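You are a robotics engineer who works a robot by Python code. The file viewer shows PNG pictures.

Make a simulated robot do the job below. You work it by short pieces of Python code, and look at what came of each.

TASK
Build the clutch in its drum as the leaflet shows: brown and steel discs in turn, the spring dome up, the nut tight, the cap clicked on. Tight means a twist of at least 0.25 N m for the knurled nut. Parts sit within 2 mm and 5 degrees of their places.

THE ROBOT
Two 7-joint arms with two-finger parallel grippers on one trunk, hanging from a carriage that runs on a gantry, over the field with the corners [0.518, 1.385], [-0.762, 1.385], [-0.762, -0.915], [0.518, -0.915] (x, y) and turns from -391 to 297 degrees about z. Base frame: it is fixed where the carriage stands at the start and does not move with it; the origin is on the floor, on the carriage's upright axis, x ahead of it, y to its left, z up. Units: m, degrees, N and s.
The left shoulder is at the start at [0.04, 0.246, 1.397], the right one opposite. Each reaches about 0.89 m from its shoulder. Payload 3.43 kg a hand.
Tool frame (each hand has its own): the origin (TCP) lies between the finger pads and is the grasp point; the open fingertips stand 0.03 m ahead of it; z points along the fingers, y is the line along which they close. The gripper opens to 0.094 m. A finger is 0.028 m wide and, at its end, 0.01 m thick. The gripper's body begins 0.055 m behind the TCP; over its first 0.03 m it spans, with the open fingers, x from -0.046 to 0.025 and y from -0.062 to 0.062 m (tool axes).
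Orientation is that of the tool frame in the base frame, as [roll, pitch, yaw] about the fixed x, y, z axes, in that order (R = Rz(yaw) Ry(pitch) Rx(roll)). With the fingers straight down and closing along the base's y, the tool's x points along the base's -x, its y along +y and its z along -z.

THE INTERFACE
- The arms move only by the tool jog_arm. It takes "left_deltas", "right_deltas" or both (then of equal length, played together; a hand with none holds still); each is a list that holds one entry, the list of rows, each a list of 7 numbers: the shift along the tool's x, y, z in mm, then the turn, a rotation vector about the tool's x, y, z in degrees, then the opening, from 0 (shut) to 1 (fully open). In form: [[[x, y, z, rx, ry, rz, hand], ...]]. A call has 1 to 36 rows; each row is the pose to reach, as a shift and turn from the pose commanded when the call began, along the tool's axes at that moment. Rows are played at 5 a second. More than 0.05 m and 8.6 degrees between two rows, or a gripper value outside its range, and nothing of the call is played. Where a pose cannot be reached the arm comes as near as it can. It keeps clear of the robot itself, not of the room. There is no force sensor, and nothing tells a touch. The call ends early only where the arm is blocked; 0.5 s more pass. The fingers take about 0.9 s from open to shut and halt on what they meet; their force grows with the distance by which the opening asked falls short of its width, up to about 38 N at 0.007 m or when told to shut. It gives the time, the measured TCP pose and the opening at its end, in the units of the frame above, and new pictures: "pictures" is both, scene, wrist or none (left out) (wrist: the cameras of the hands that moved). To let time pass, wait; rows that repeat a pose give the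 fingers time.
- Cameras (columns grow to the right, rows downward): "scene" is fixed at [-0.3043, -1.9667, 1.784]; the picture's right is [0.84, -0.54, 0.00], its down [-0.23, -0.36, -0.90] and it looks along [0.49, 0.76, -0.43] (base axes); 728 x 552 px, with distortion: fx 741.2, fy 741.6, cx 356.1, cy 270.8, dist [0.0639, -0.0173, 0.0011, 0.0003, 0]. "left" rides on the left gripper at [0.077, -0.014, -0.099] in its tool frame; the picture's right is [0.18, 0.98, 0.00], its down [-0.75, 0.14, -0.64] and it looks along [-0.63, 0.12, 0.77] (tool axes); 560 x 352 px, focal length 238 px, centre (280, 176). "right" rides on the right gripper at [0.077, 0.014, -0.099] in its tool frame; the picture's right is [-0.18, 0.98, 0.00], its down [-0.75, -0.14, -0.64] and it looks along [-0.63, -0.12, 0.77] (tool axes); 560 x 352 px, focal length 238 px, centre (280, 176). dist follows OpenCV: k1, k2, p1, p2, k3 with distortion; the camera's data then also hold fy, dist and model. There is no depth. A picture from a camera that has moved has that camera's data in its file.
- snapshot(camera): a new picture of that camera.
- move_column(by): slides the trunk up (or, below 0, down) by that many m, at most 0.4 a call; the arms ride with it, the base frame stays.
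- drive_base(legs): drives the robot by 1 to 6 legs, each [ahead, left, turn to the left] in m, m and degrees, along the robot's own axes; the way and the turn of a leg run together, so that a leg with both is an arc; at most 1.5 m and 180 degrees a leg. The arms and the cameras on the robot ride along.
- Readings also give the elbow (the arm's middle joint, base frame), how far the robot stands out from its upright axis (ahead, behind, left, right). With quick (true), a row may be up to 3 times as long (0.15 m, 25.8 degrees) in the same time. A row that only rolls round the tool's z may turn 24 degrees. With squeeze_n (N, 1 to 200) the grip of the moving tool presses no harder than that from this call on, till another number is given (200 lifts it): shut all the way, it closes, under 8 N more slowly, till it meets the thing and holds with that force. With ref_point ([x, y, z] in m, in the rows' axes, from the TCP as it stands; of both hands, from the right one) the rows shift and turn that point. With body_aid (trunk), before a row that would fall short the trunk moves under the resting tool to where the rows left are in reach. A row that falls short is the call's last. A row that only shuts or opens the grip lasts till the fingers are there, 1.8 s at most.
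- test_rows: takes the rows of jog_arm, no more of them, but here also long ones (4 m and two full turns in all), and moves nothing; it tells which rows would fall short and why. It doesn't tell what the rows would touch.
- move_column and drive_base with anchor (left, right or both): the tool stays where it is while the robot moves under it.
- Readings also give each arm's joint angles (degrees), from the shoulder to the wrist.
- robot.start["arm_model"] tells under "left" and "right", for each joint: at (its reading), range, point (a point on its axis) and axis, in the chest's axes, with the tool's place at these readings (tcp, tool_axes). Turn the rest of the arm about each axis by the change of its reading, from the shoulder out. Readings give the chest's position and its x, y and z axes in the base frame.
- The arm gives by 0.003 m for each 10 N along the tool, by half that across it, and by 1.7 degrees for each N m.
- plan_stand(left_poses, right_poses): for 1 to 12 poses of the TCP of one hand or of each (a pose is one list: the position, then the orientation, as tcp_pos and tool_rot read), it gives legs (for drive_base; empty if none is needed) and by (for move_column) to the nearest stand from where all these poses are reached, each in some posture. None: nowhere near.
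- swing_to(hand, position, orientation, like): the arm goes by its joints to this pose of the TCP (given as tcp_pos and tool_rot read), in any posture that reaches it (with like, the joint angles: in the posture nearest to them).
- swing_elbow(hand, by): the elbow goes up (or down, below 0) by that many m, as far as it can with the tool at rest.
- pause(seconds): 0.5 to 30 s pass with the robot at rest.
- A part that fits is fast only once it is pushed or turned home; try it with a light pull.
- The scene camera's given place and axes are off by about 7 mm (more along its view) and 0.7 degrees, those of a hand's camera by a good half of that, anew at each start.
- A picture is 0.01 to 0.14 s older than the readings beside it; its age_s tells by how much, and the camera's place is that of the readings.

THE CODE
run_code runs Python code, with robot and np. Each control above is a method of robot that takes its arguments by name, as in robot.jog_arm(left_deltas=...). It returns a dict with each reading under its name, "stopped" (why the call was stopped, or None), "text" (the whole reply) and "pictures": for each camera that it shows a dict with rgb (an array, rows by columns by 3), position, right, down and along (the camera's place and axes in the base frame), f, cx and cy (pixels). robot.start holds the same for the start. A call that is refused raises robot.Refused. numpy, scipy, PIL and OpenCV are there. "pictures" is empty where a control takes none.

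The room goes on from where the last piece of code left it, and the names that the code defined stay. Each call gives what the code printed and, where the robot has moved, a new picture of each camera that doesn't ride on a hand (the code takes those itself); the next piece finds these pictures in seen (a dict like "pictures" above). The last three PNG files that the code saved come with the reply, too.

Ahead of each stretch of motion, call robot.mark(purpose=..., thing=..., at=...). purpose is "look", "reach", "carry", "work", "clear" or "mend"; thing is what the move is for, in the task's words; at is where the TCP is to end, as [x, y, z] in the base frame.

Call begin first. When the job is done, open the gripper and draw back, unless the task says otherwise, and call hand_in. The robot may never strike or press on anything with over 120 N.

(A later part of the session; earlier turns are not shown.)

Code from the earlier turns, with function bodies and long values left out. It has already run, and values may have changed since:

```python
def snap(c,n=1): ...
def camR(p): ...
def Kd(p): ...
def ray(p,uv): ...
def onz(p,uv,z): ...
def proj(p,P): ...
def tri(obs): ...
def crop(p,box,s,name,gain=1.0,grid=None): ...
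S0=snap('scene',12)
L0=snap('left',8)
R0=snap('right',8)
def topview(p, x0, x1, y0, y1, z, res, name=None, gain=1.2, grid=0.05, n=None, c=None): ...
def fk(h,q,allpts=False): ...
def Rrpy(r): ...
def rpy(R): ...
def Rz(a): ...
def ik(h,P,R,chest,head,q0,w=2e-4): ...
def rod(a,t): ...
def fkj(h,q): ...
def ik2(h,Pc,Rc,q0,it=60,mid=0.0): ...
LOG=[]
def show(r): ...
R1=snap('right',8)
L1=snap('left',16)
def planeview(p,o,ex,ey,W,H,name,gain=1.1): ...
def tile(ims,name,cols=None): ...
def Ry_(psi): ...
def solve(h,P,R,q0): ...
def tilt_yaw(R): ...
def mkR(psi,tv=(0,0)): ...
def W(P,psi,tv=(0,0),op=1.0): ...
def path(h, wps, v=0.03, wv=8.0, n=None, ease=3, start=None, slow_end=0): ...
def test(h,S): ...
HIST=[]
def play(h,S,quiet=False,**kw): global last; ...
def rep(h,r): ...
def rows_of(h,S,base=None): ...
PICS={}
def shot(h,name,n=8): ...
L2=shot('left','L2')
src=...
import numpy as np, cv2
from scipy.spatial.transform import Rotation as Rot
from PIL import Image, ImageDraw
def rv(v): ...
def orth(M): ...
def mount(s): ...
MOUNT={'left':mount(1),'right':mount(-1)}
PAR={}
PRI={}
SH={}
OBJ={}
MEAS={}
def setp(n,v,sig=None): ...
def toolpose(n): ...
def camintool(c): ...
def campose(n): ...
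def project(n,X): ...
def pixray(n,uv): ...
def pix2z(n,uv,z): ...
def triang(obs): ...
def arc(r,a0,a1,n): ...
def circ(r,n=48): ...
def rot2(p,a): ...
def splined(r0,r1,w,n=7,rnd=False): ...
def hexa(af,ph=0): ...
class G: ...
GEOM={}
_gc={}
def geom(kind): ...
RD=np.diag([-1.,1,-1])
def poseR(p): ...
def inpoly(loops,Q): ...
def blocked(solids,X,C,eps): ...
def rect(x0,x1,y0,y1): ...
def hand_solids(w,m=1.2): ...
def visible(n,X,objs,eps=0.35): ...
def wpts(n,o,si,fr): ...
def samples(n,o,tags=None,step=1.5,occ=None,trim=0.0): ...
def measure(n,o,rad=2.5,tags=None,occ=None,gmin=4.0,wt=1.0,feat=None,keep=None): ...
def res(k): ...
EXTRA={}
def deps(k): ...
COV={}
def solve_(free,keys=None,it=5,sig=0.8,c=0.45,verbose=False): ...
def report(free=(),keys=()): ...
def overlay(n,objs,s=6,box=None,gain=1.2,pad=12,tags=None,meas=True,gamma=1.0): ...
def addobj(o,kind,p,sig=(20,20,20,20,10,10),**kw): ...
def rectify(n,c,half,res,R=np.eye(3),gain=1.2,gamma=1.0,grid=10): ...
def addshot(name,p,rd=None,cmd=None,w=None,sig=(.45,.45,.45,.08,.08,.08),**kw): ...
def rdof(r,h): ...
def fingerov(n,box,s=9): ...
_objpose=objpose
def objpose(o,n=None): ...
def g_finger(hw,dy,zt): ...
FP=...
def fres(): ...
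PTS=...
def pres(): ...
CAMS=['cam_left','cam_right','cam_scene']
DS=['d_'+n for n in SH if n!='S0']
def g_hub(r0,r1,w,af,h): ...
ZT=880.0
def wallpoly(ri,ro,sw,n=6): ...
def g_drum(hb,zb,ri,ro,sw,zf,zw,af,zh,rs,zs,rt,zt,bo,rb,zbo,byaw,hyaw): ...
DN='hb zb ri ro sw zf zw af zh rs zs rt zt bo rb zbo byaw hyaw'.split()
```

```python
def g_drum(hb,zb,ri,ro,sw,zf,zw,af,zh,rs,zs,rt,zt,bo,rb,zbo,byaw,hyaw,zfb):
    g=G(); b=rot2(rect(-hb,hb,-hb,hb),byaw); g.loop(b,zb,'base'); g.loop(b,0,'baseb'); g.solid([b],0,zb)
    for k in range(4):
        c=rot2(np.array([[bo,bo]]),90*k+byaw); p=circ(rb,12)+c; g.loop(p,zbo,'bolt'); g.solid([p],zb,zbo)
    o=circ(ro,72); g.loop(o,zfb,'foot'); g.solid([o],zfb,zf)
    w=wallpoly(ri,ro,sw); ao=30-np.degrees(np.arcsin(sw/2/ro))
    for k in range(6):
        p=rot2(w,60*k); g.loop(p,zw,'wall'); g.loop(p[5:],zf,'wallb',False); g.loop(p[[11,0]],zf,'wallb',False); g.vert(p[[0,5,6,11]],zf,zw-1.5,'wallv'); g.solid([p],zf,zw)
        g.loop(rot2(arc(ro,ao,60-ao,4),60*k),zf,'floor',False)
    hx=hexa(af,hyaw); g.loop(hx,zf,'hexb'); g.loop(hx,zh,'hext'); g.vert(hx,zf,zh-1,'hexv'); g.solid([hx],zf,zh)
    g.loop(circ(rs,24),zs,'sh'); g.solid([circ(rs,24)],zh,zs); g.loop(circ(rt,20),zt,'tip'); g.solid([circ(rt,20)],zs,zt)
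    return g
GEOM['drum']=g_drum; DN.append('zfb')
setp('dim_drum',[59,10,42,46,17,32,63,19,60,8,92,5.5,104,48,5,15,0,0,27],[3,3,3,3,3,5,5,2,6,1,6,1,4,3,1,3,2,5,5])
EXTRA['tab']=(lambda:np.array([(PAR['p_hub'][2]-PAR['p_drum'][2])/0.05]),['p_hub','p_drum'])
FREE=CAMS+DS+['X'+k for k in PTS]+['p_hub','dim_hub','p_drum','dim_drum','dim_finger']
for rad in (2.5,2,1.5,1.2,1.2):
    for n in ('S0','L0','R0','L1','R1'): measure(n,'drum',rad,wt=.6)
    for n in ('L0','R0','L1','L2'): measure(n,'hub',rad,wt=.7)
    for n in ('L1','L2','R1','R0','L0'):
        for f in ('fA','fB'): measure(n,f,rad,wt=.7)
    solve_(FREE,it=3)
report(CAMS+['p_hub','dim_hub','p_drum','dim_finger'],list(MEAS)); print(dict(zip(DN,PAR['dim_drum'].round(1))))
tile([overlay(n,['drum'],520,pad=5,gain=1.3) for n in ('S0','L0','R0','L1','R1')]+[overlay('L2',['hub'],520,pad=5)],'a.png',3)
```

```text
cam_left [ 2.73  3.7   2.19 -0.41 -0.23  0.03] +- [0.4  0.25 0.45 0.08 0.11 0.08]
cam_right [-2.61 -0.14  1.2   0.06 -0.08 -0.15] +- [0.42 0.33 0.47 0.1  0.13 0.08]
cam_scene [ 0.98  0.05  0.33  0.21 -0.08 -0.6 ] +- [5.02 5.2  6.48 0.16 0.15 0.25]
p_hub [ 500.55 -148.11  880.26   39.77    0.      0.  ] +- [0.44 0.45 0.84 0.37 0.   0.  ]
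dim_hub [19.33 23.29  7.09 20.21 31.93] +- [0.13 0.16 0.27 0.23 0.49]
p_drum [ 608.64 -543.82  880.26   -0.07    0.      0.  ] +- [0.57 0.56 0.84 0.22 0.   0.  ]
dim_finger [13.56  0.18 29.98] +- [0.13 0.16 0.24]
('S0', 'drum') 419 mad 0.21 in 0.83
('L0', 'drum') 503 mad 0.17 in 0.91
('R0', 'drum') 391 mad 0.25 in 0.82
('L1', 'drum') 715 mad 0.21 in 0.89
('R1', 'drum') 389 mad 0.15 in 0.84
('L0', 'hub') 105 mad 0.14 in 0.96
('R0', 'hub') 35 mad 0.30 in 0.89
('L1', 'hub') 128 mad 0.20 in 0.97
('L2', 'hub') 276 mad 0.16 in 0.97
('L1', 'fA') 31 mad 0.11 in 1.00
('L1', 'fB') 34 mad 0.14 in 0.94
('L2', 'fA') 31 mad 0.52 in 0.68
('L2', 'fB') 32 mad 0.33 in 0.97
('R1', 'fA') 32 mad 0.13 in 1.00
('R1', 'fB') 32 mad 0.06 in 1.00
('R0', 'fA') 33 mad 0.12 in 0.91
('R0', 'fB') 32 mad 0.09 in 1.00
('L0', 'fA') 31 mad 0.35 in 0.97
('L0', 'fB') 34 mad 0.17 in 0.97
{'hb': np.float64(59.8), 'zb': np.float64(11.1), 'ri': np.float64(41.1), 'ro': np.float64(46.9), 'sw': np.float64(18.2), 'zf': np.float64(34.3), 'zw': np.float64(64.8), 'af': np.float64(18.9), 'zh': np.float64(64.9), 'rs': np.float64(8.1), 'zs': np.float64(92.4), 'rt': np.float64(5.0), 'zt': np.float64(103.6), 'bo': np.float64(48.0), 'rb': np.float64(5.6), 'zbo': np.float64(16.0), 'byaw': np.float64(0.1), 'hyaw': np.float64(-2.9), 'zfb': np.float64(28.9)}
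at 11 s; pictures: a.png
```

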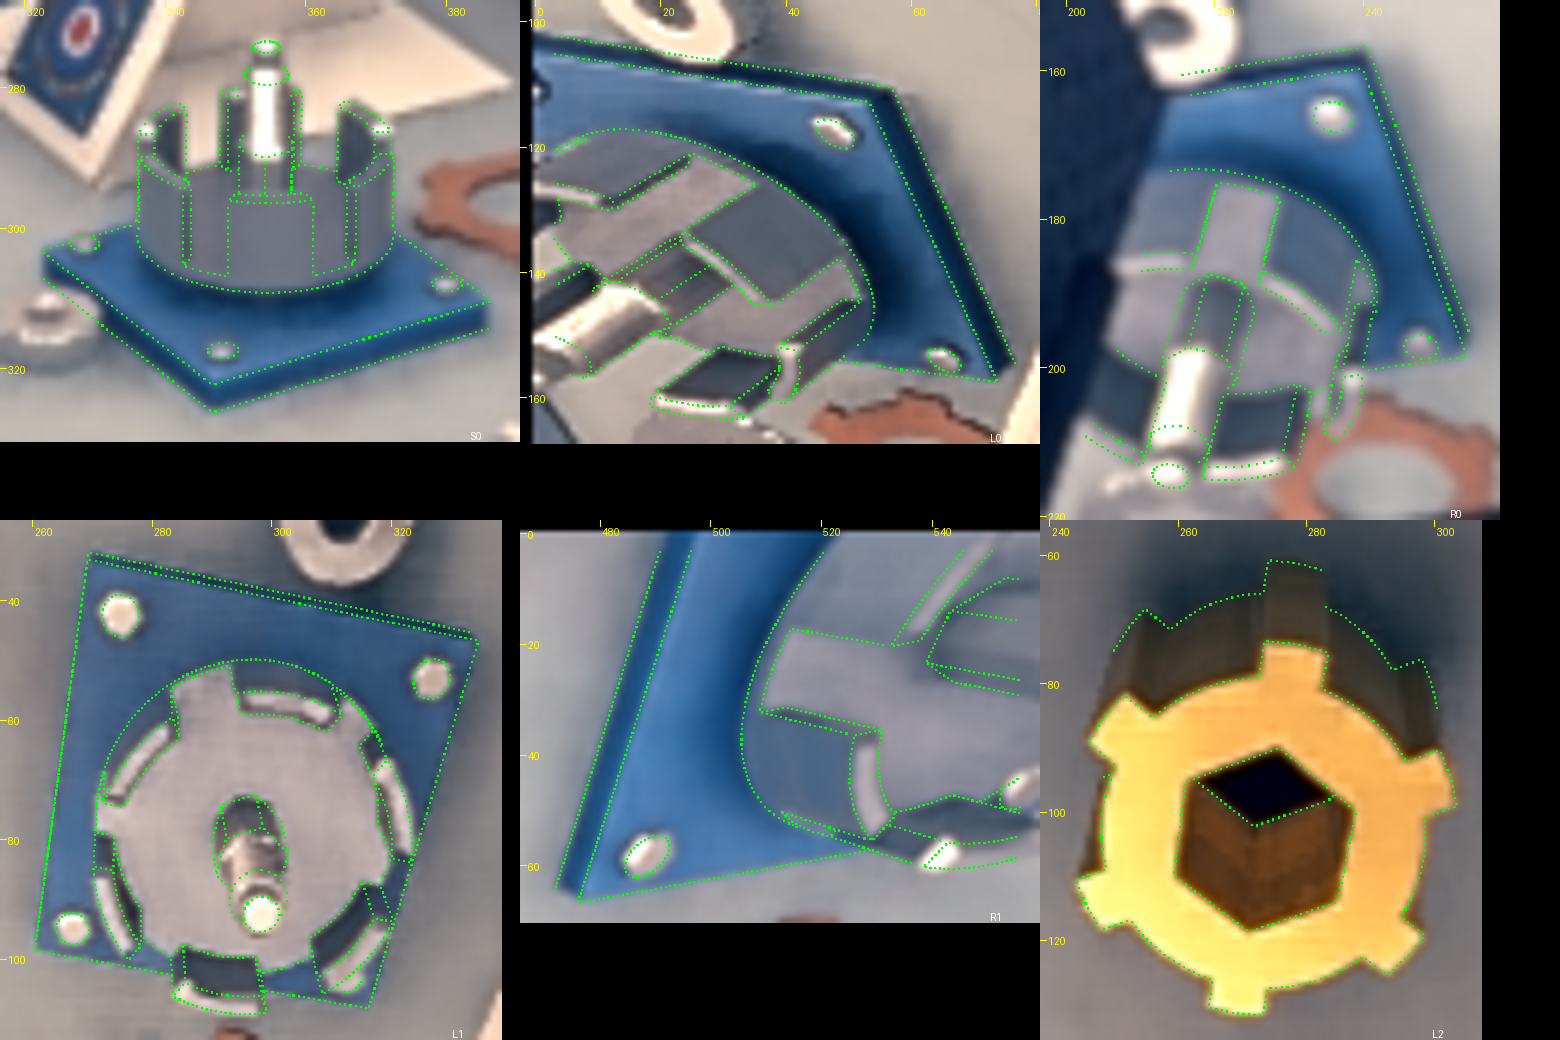

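```python
def offs(n):
    # actual minus commanded at shot n: xyz (m), yaw, tx, ty
    R,P=toolpose(n); st=PICS[n]['st']; tv,ps=tilt_yaw(R)
    return np.r_[P-st[:3],(ps-st[3]+180)%360-180,tv-st[4:6],0]
print(offs('L2')*[1e3,1e3,1e3,1,1,1,1])
g=W([0.50055,-0.1481,0.930],279.8,op=0.62)-offs('L2')
a=g.copy();a[2]+=0.028;a[6]=0.66
S=path('left',[a,g],v=0.016,slow_end=1)
c=g.copy();c[6]=0
print(len(S))
play('left',np.vstack([S,g,c]))
L3=shot('left','L3'); addshot('L3',L3,L3['rd'],L3['st']); SH['L3']['objs']=['hub']
tile([overlay('L3',['hub','fA','fB'],900,pad=25)],'a.png')
```

```text
[ 0.7686  0.3955 -0.1145  0.1996 -0.0108  0.0527  0.    ]
7
left stopped: None t 13.9 cmd [  0.4998  -0.1485   0.9301 279.6004   0.0108  -0.0527   0.    ] 
  err mm [ 0.7 -0.  -0.1] deg [-0.21  0.02  0.1 ] open 0.0446 q [80.2, 80.9, -123.5, 120.4, -51.4, -21.7, 42.1] chest [0.2311, -0.552, 1.3972]
   ["left joints allow a turn about the tool's z of: [210.0, -130.0]"]
at 14 s; pictures: scene, a.png
```

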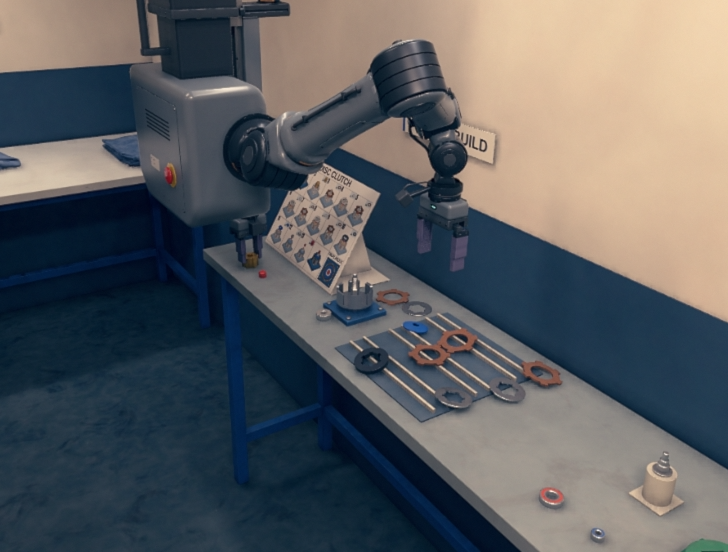

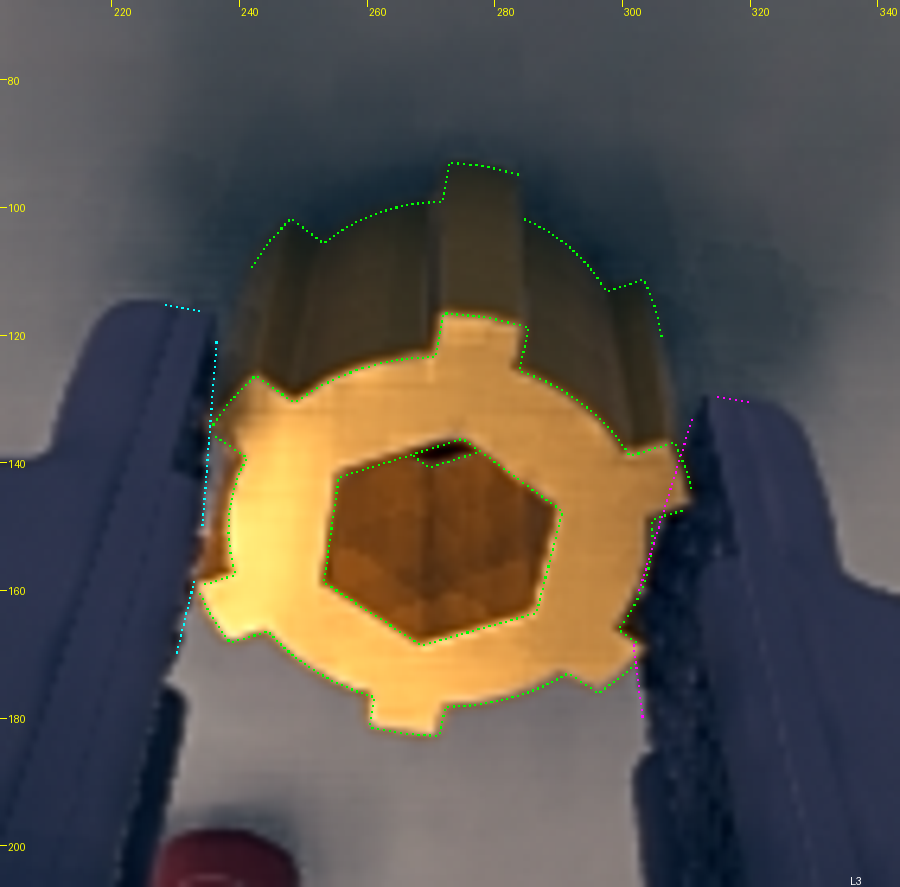

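```python
robot.mark(purpose='carry',thing='hub',at=[0.6086,-0.5438,0.965])
o=offs('L2')
S=path('left',[W([0.502,-0.165,0.985],281,op=0),W([0.55,-0.36,1.045],290,op=0),W([0.6086,-0.5438,1.043],300,op=0)-o],v=0.035,slow_end=2)
print(len(S)); t=test('left',S)
if 'every row' in t['text']:
    play('left',S)
    L4=shot('left','L4'); addshot('L4',L4,L4['rd'],L4['st'])
    addobj('hubH','hub',[0,0,-49.7,0,0,0],[2,2,2,2,1,1],held='left'); SH['L4']['objs']=['hubH','drum']
    tile([overlay('L4',['drum','hubH','fA','fB'],1100,pad=8)],'a.png')
    crop(L4,(170,10,390,200),6,'b.png',1.3,20)
```

```text
17
every row is in reach
left stopped: None t 17.8 cmd [  0.6078  -0.5442   1.0431 299.8004   0.0108  -0.0527   0.    ] 
  err mm [-0.2 -1.6 -0.4] deg [ 0.04 -0.03 -0.1 ] open 0.0 q [92.3, 9.9, -108.5, 106.2, -72.0, -2.8, 125.2] chest [0.2303, -0.5506, 1.3971]
   ["left joints allow a turn about the tool's z of: [310.0, -50.0]"]
at 18 s; pictures: scene, a.png, b.png
```

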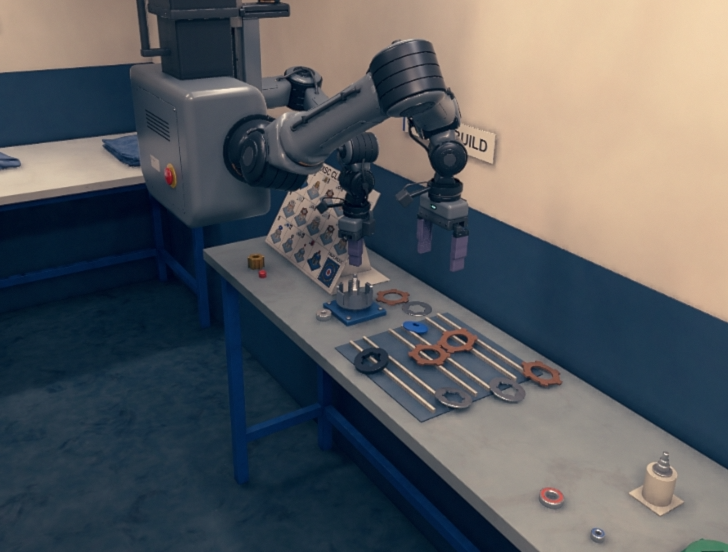

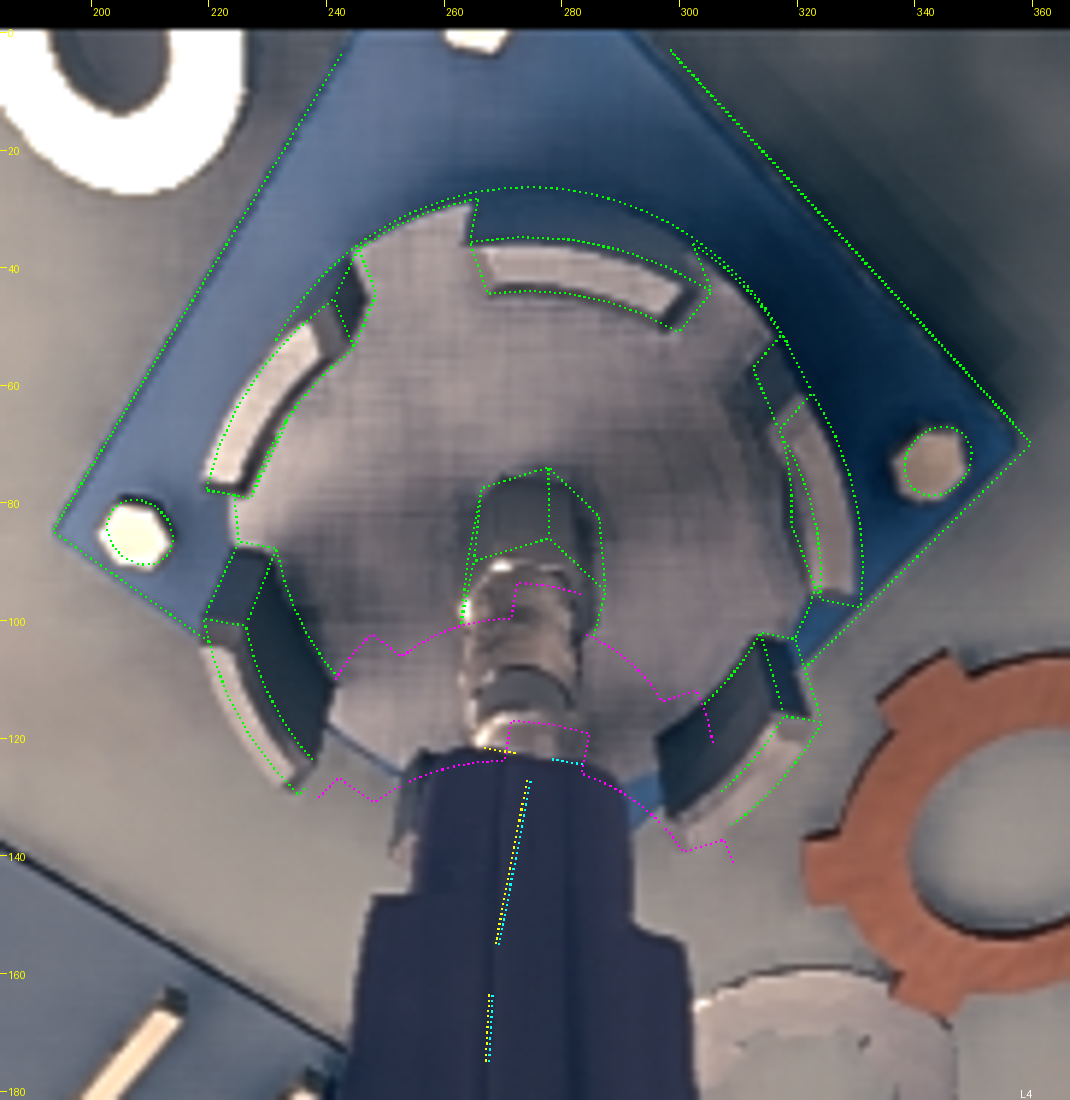

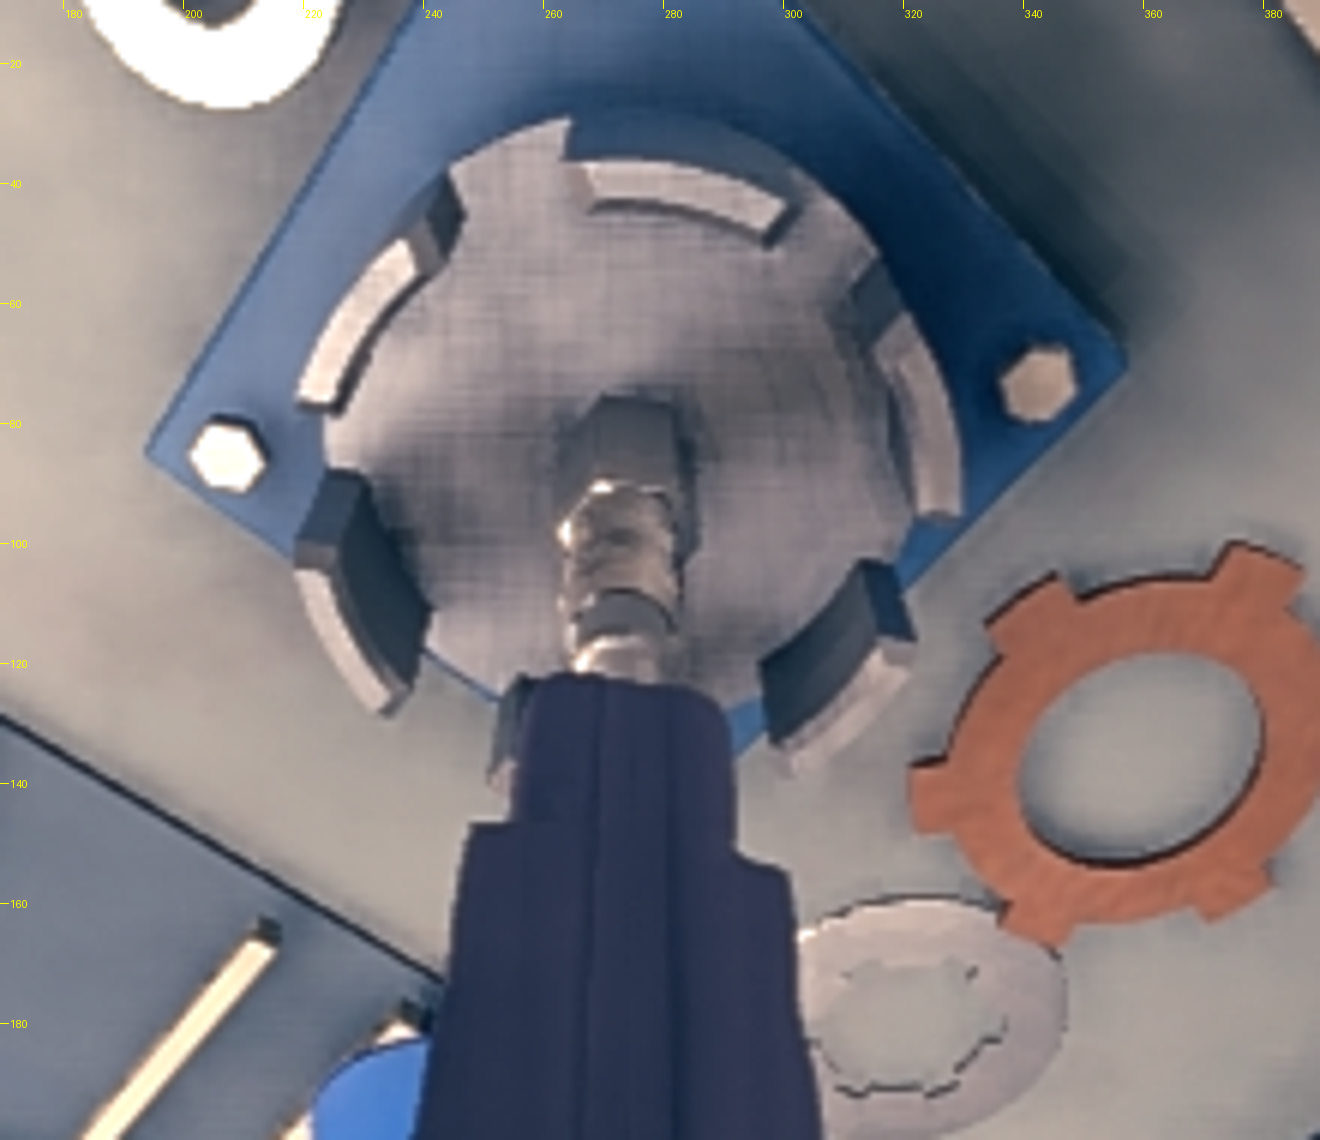

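```python
S2=snap('scene',12); addshot('S2',S2); SH['S2']['objs']=[]
addobj('hub2','hub',[500,-172,880.3,39,0,0],[20,20,1e-5,30,1e-5,1e-5])
a=crop(S0,(230,240,280,290),14,'a.png',1.5,10); b=crop(S2,(230,240,280,290),14,'a.png',1.5,10)
tile([a,b],'a.png')
print(pix2z('S0',(250,256),0.912),pix2z('S2',(255.5,258),0.912))
print(HIST[1][2]['text']); print(HIST[2][2]['text']); print(S.round(4)[:7])
crop(L3,(200,90,350,220),10,'b.png',2.5,10)
```

```text
[ 0.4992 -0.1547  0.912 ] [ 0.5065 -0.1757  0.912 ]
clock: 13.9
left_tcp_pos: [0.5005, -0.1485, 0.93]
left_tool_rot: [180.0, 0.2, 99.7]
left_opening: 0.0446
left_joint angles: [80.2, 80.9, -123.5, 120.4, -51.4, -21.7, 42.1]
left_elbow: [0.3467, 0.0262, 1.3672]
right_tcp_pos: [0.5732, -0.9126, 1.2041]
right_tool_rot: [179.9, -0.1, 179.8]
right_opening: 0.094
right_joint angles: [-16.4, 124.2, 14.4, 133.8, -63.0, 19.6, 147.8]
right_elbow: [0.356, -1.0726, 1.5766]
left joints allow a turn about the tool's z of: [210.0, -130.0]
trunk travel left (down, up): [-0.55, 0.231]
robot x, y, heading: [0.2298, -0.5496, -0.2]
stands out: [0.396, 0.094, 0.651, 0.606]
chest position: [0.2311, -0.552, 1.3972]
chest axes: [[1.0, -0.001, 0.0], [0.001, 1.0, 0.0], [0.0, 0.0, 1.0]]
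clock: 17.8
left_tcp_pos: [0.6076, -0.5458, 1.0427]
left_tool_rot: [179.9, 0.0, 119.7]
left_opening: 0.0
left_joint angles: [92.3, 9.9, -108.5, 106.2, -72.0, -2.8, 125.2]
left_elbow: [0.6109, -0.2754, 1.3988]
right_tcp_pos: [0.5732, -0.9126, 1.2041]
right_tool_rot: [179.9, -0.1, 179.8]
right_opening: 0.094
right_joint angles: [-16.1, 124.5, 14.1, 133.8, -62.8, 19.9, 147.9]
right_elbow: [0.3546, -1.0743, 1.5778]
left joints allow a turn about the tool's z of: [310.0, -50.0]
trunk travel left (down, up): [-0.55, 0.231]
robot x, y, heading: [0.2298, -0.5496, -0.2]
stands out: [0.435, 0.094, 0.342, 0.605]
chest position: [0.2303, -0.5506, 1.3971]
chest axes: [[1.0, -0.0009, 0.0], [0.0009, 1.0, 0.0], [0.0, 0.0, 1.0]]
[[  0.4999  -0.1501   0.9406 279.7961   0.0085  -0.0416   0.    ]
 [  0.5005  -0.1549   0.9619 280.2332   0.0038  -0.0184   0.    ]
 [  0.5028  -0.1702   0.9905 281.349    0.       0.       0.    ]
 [  0.5086  -0.1976   1.0087 282.8034   0.       0.       0.    ]
 [  0.5157  -0.2279   1.0213 284.1723   0.       0.       0.    ]
 [  0.5234  -0.2591   1.0308 285.5159   0.       0.       0.    ]
 [  0.5315  -0.2909   1.0379 286.8713   0.       0.       0.    ]]
at 18 s; pictures: a.png, b.png
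```

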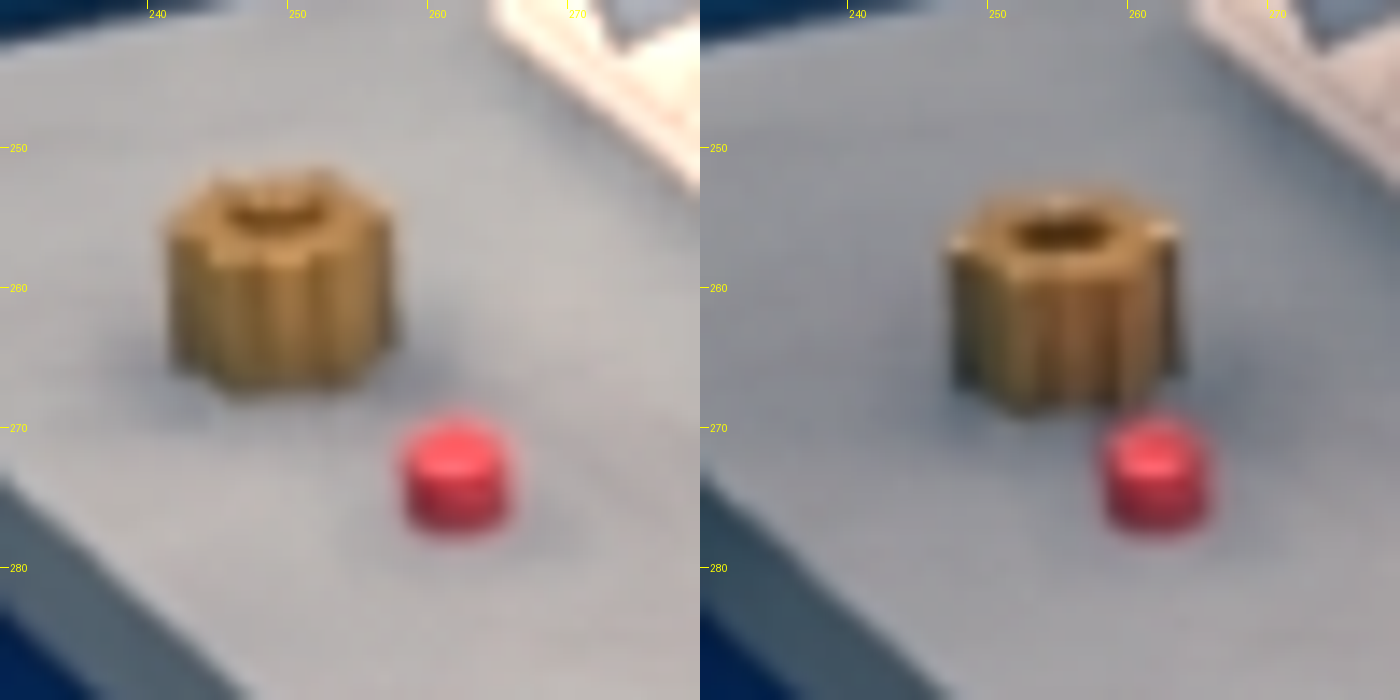

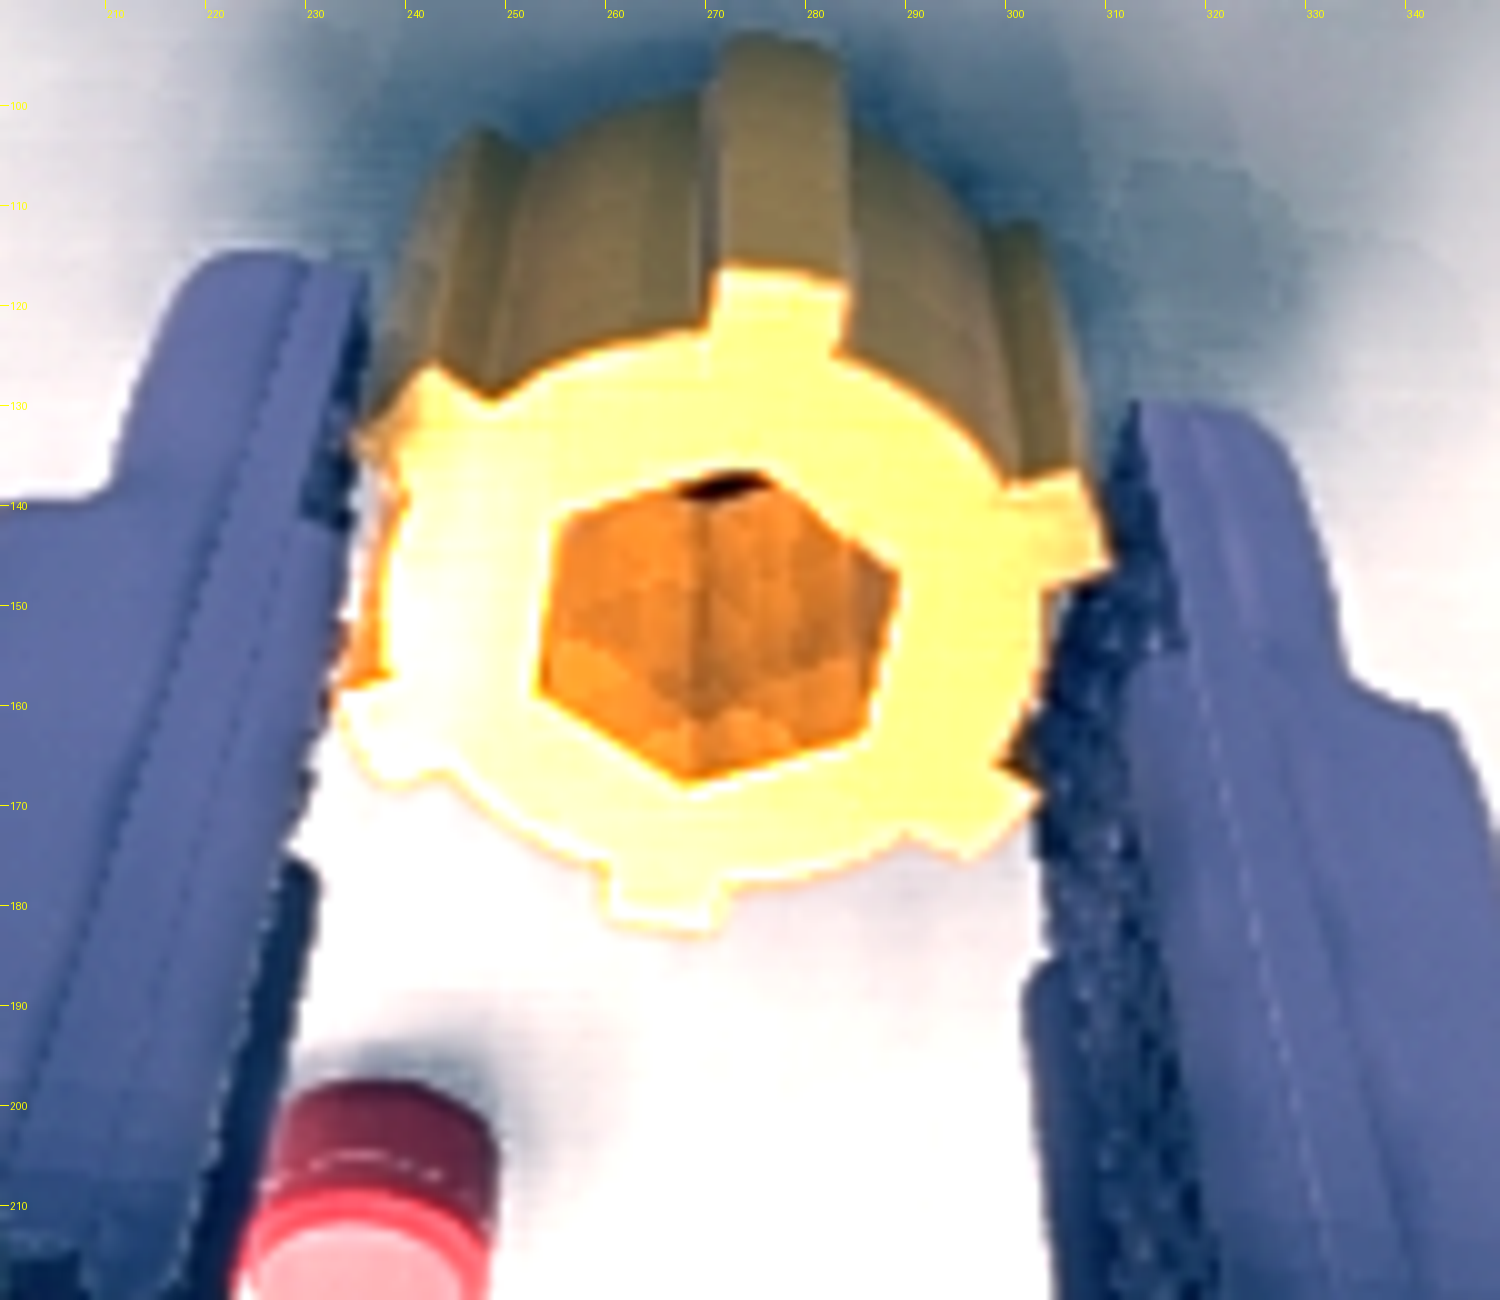

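```python
L4=shot('left','L4',24); addshot('L4',L4,L4['rd'],L4['st']); SH['L4']['objs']=['drum']; SH['L4']['w']=0.0
def g_drum(hb,zb,ri,ro,sw,zf,zw,af,zh,rs,zs,rt,zt,bo,rb,zbo,byaw,hyaw,zfb,ci,ce,ch):
    g=G(); b=rot2(rect(-hb,hb,-hb,hb),byaw); g.loop(b,zb,'base'); g.loop(b,0,'baseb'); g.solid([b],0,zb)
    for k in range(4):
        c=rot2(np.array([[bo,bo]]),90*k+byaw); p=circ(rb,12)+c; g.loop(p,zbo,'bolt'); g.solid([p],zb,zbo)
    o=circ(ro,72); g.loop(o,zfb,'foot'); g.solid([o],zfb,zf)
    w=wallpoly(ri,ro,sw); wt=wallpoly(ri+ci,ro,sw+2*ce); ao=30-np.degrees(np.arcsin(sw/2/ro))
    for k in range(6):
        p=rot2(w,60*k); q=rot2(wt,60*k); g.loop(q,zw,'wall'); g.loop(p[5:],zf,'wallb',False); g.loop(p[[11,0]],zf,'wallb',False); g.vert(p[[0,5,6,11]],zf,zw-ch,'wallv'); g.solid([p],zf,zw-ch); g.solid([q],zw-ch,zw)
        g.loop(rot2(arc(ro,ao,60-ao,4),60*k),zf,'floor',False)
    hx=hexa(af,hyaw); g.loop(hx,zf,'hexb'); g.loop(hx,zh,'hext'); g.vert(hx,zf,zh-1,'hexv'); g.solid([hx],zf,zh)
    g.loop(circ(rs,24),zs,'sh'); g.solid([circ(rs,24)],zh,zs); g.loop(circ(rt,20),zt,'tip'); g.solid([circ(rt,20)],zs,zt)
    return g
GEOM['drum']=g_drum; DN+=['ci','ce','ch']
d=np.r_[PAR['dim_drum'],1.0,1.5,2.5]; d[17]=30; d[4]=17.5; d[7]=18.5
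setp('dim_drum',d,[3,3,3,3,3,5,5,2,6,1,6,1,4,3,1,3,2,8,5,1,1,1e-5])
DS=['d_'+n for n in SH if SH[n]['cam']!='scene']
addobj('hubG','hub',PAR['p_hub'].copy(),[20,20,20,20,1e-5,1e-5]); SH['L3']['objs']=['hubG']
EXTRA['tab']=(lambda:np.array([(PAR['p_hub'][2]-PAR['p_drum'][2])/0.05,(PAR['p_hubG'][2]-PAR['p_drum'][2])/0.1]),['p_hub','p_hubG','p_drum'])
FREE=CAMS+DS+['X'+k for k in PTS]+['p_hub','p_hubG','dim_hub','p_drum','dim_drum','dim_finger','bias_left','bias_right']
SH['L2']['w']=0.071
for rad in (2.5,2,1.5,1.2,1.2):
    for n in ('S0','L0','R0','L1','R1'): measure(n,'drum',min(rad,1.5),wt=.5)
    measure('L4','drum',rad,gmin=2.5); measure('L3','hubG',rad)
    for n in ('L0','R0','L1','L2'): measure(n,'hub',min(rad,1.5),wt=.7)
    for n in ('L1','L2','L3','R1','R0','L0'):
        for f in ('fA','fB'): measure(n,f,rad,wt=.7)
    solve_(FREE,it=3)
report(CAMS+['p_hub','p_hubG','dim_hub','p_drum','dim_finger','bias_left','bias_right','d_L3','d_L4'],[k for k in MEAS if k[0] in('L3','L4','L2')]); print({k:float(v) for k,v in zip(DN,PAR['dim_drum'].round(1))},COV['dim_drum'].round(1))
tile([overlay('L4',['drum'],1100,pad=4,gain=1.5)],'a.png')
c=PAR['p_drum'][:3]*1e-3
tile([rectify('L4',c+[0,0,z],22,0.08,gain=2,grid=10) for z in (0.0345,0.065)]+[rectify('L1',c+[0,0,z],22,0.08,gain=1.6,grid=10) for z in (0.0345,0.065)],'b.png',2)
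for n in ('L2','L3','L4'): print(n,offs(n)*[1e3,1e3,1e3,1,1,1,1])
```

```text
cam_left [ 2.75  3.74  1.88 -0.4  -0.18  0.07] +- [0.33 0.19 0.41 0.06 0.08 0.07]
cam_right [-2.68  0.16  0.87  0.14  0.01 -0.1 ] +- [0.37 0.28 0.43 0.09 0.11 0.08]
cam_scene [ 1.13 -0.53 -1.68  0.17 -0.08 -0.5 ] +- [5.07 5.27 6.77 0.16 0.15 0.27]
p_hub [ 500.36 -148.3   879.24   39.75    0.      0.  ] +- [0.41 0.38 0.67 0.37 0.   0.  ]
p_hubG [ 500.23 -148.37  879.23   39.79    0.      0.  ] +- [0.47 0.59 0.68 0.24 0.   0.  ]
dim_hub [19.21 23.19  6.88 20.54 32.65] +- [0.09 0.11 0.14 0.14 0.29]
p_drum [ 608.27 -544.42  879.24   -0.04    0.      0.  ] +- [0.39 0.38 0.67 0.13 0.   0.  ]
dim_finger [13.61  0.18 30.01] +- [0.12 0.13 0.23]
bias_left [0.1] +- [0.04]
bias_right [0.19] +- [0.07]
d_L3 [ 0.    0.    0.2  -0.01  0.    0.  ] +- [0.45 0.45 0.36 0.08 0.08 0.08]
d_L4 [ 0.16  0.4  -0.07  0.01 -0.01 -0.01] +- [0.34 0.34 0.38 0.07 0.07 0.07]
('L2', 'hub') 277 mad 0.12 in 0.96
('L2', 'fA') 31 mad 0.12 in 1.00
('L2', 'fB') 32 mad 0.06 in 1.00
('L4', 'drum') 972 mad 0.14 in 0.91
('L3', 'hubG') 296 mad 0.16 in 0.97
('L3', 'fA') 30 mad 0.50 in 0.63
('L3', 'fB') 31 mad 0.23 in 0.90
{'hb': 59.9, 'zb': 11.8, 'ri': 40.9, 'ro': 46.8, 'sw': 18.0, 'zf': 34.9, 'zw': 66.8, 'af': 19.1, 'zh': 66.2, 'rs': 7.9, 'zs': 92.6, 'rt': 4.7, 'zt': 104.6, 'bo': 48.0, 'rb': 5.5, 'zbo': 17.3, 'byaw': 0.2, 'hyaw': 31.9, 'zfb': 29.9, 'ci': 2.0, 'ce': 0.7, 'ch': 2.5} [0.1 0.5 0.1 0.1 0.2 0.5 0.4 0.2 0.8 0.2 0.7 0.3 0.8 0.2 0.1 0.5 0.1 1.3
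 0.5 0.1 0.2 0. ]
L2 [ 0.6387  0.227  -0.2412  0.1999 -0.0119  0.0601  0.    ]
L3 [ 0.5383  0.0624  0.0188  0.1122 -0.2065 -0.0565  0.    ]
L4 [-0.3099 -0.4487 -0.3982 -0.1299  0.04   -0.0774  0.    ]
at 18 s; pictures: a.png, b.png
```

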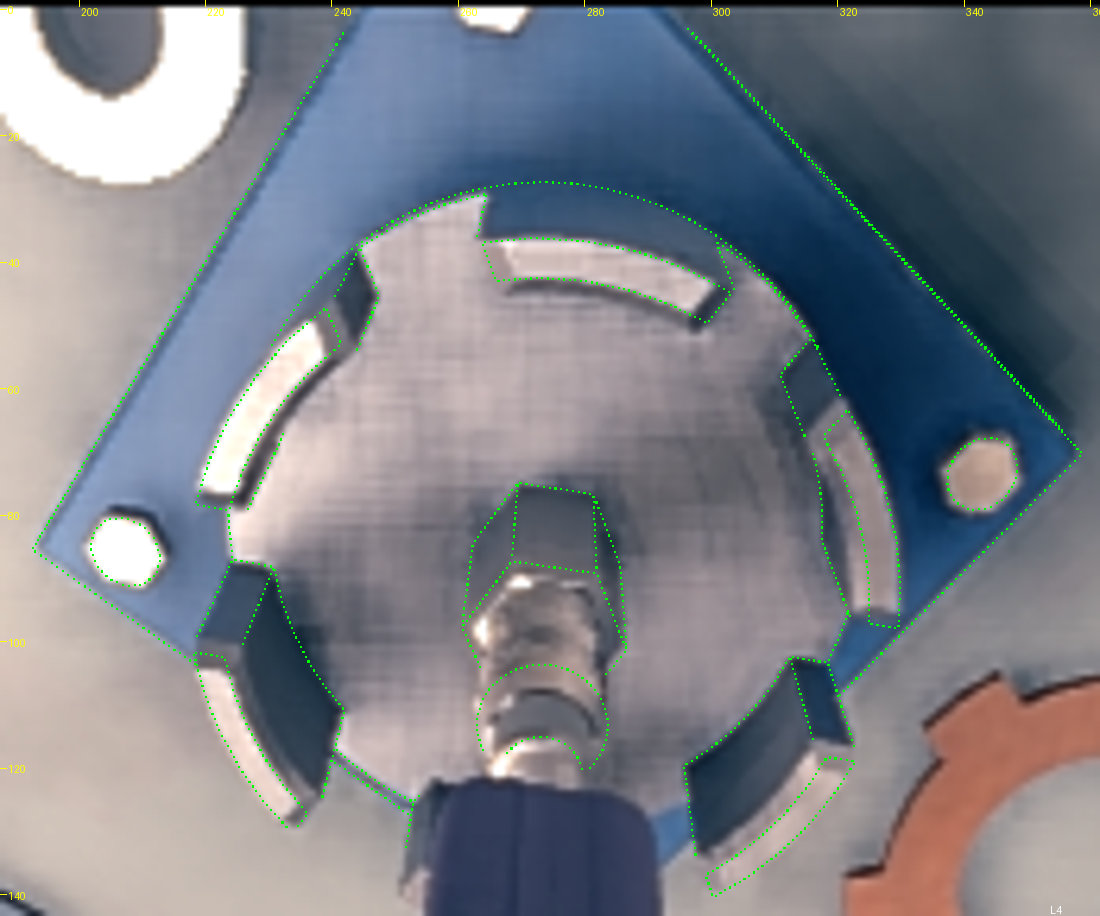

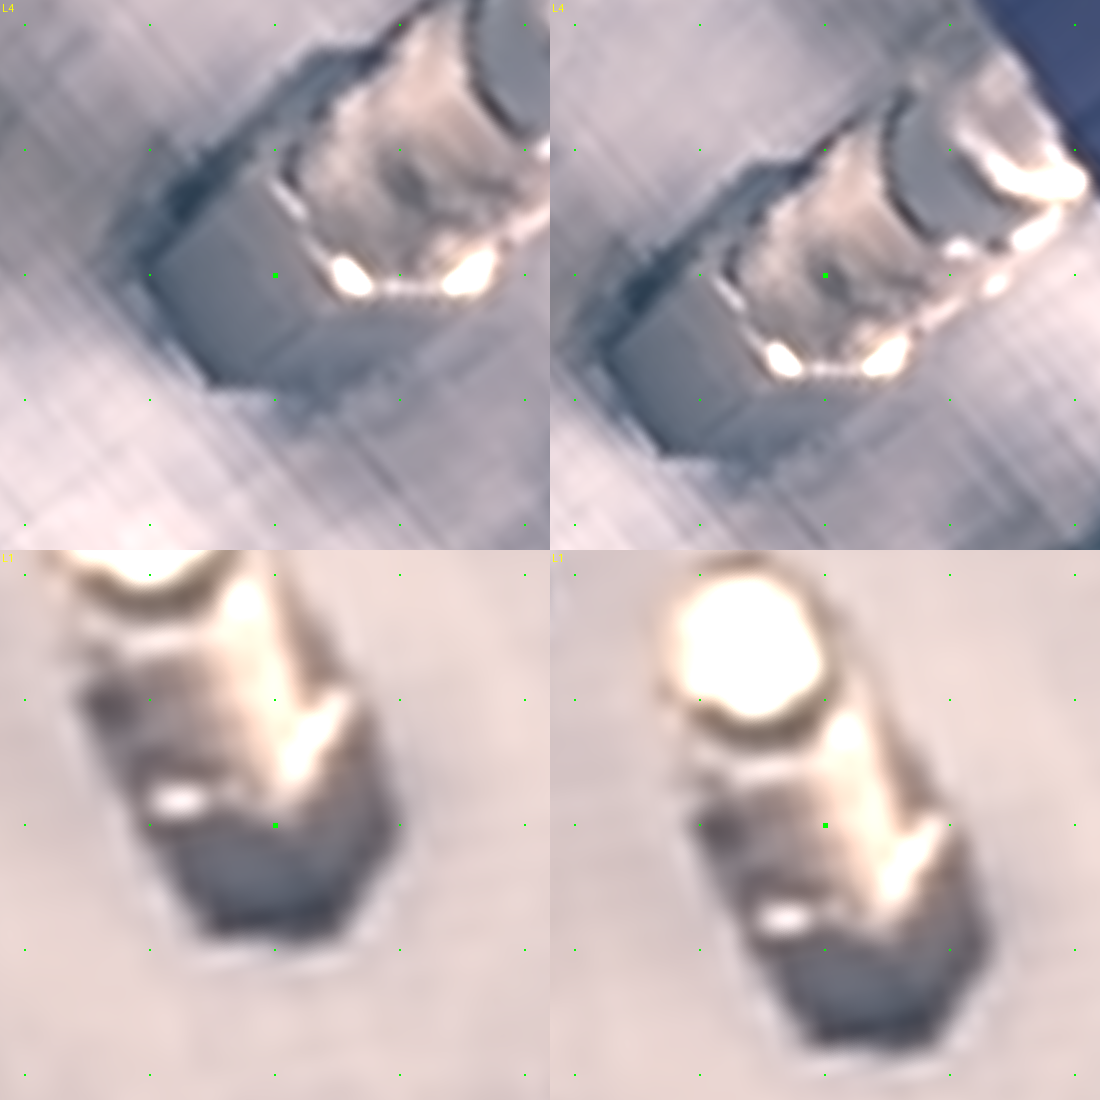

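```python
ZT=PAR['p_drum'][2]
addobj('hubS0','hub',[500.3,-148.3,ZT,39.8,0,0],[20,20,1e-5,30,1e-5,1e-5])
ims=[]
for rad in (1.5,1.2,1,1): measure('S0','hubS0',rad,occ=[]); solve_(['p_hubS0'])
report(['p_hubS0'],[('S0','hubS0')]); ims.append(overlay('S0',['hubS0'],400,pad=5,gain=1.5))
for y0 in (0,15,30,45):
    addobj('hub2','hub',[509,-166,ZT,y0,0,0],[20,20,1e-5,30,1e-5,1e-5])
    for rad in (1.5,1.2,1,1,1): measure('S2','hub2',rad,occ=[]); solve_(['p_hub2'])
    report(['p_hub2'],[('S2','hub2')]); ims.append(overlay('S2',['hub2'],400,pad=5,gain=1.5))
tile(ims,'a.png',3)
MEAS.pop(('S2','hub2'));MEAS.pop(('S0','hubS0'));
```

```text
p_hubS0 [ 500.34 -147.33  879.24   40.22    0.      0.  ] +- [0.59 0.76 0.   3.38 0.   0.  ]
('S0', 'hubS0') 97 mad 0.19 in 0.84
p_hub2 [ 510.92 -166.43  879.24   -6.87    0.      0.  ] +- [0.72 0.93 0.   4.71 0.   0.  ]
('S2', 'hub2') 91 mad 0.44 in 0.74
p_hub2 [ 509.42 -164.16  879.24   17.34    0.      0.  ] +- [0.73 0.95 0.   4.09 0.   0.  ]
('S2', 'hub2') 87 mad 0.37 in 0.64
p_hub2 [ 510.8  -165.88  879.24   33.83    0.      0.  ] +- [0.63 0.84 0.   3.81 0.   0.  ]
('S2', 'hub2') 99 mad 0.34 in 0.84
p_hub2 [ 510.96 -165.94  879.24   35.2     0.      0.  ] +- [0.63 0.83 0.   3.79 0.   0.  ]
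('S2', 'hub2') 96 mad 0.34 in 0.86
at 18 s; pictures: a.png
```

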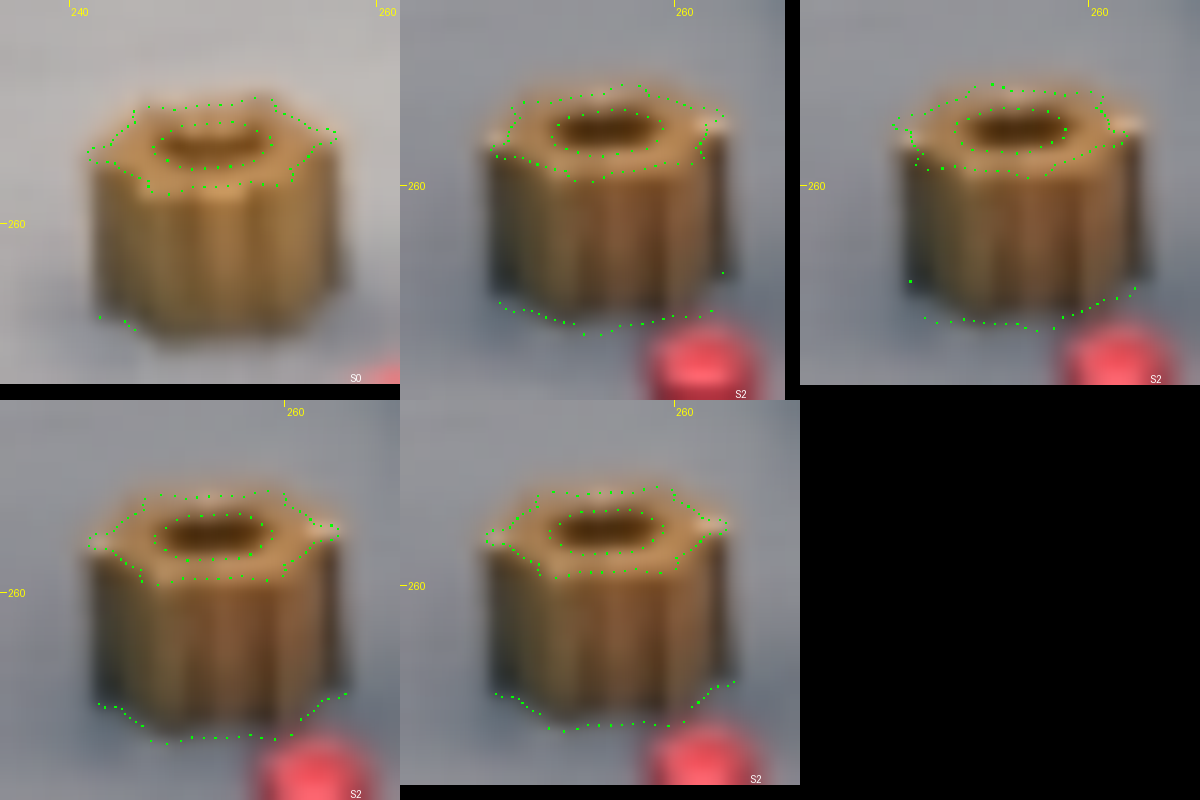

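```python
robot.mark(purpose='mend',thing='hub',at=[0.511,-0.166,0.92])
S=path('left',[W([0.555,-0.35,1.035],301),W([0.5105,-0.1668,0.975],303)],v=0.038,slow_end=1); S[:,6]=0.7
t=test('left',S)
if 'every row' in t['text']:
    play('left',S)
    L5=shot('left','L5'); addshot('L5',L5,L5['rd'],L5['st']); SH['L5']['objs']=['hub2']
    addobj('hub2','hub',[511,-166,ZT,33,0,0],[20,20,0.3,30,1e-5,1e-5])
    for rad in (6,5,4,3,2,1.2,1.2): measure('L5','hub2',rad,tags=['top','topi'] if rad>2 else None); solve_(['p_hub2'],c=max(.45,rad/2))
    report(['p_hub2'],[('L5','hub2')]); print(offs('L5')*[1e3,1e3,1e3,1,1,1,1])
    tile([overlay('L5',['hub2','fA','fB'],1000,pad=15)],'a.png')
```

```text
every row is in reach
left stopped: None t 21.1 cmd [  0.5105  -0.1668   0.975  303.       0.       0.       0.7   ] 
  err mm [-0.5 -0.2  2. ] deg [-0.14  0.03 -0.3 ] open 0.0653 q [91.1, 81.0, -125.7, 126.5, -60.8, -19.5, 73.0] chest [0.2303, -0.5507, 1.3974]
   ["left joints allow a turn about the tool's z of: [240.0, -100.0]"]
p_hub2 [ 510.36 -165.81  879.19   39.68    0.      0.  ] +- [0.09 0.1  0.24 0.25 0.   0.  ]
('L5', 'hub2') 274 mad 0.15 in 0.96
[-0.1419 -0.3138  0.875  -0.325  -0.1429  0.019   0.    ]
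at 21 s; pictures: scene, a.png
```

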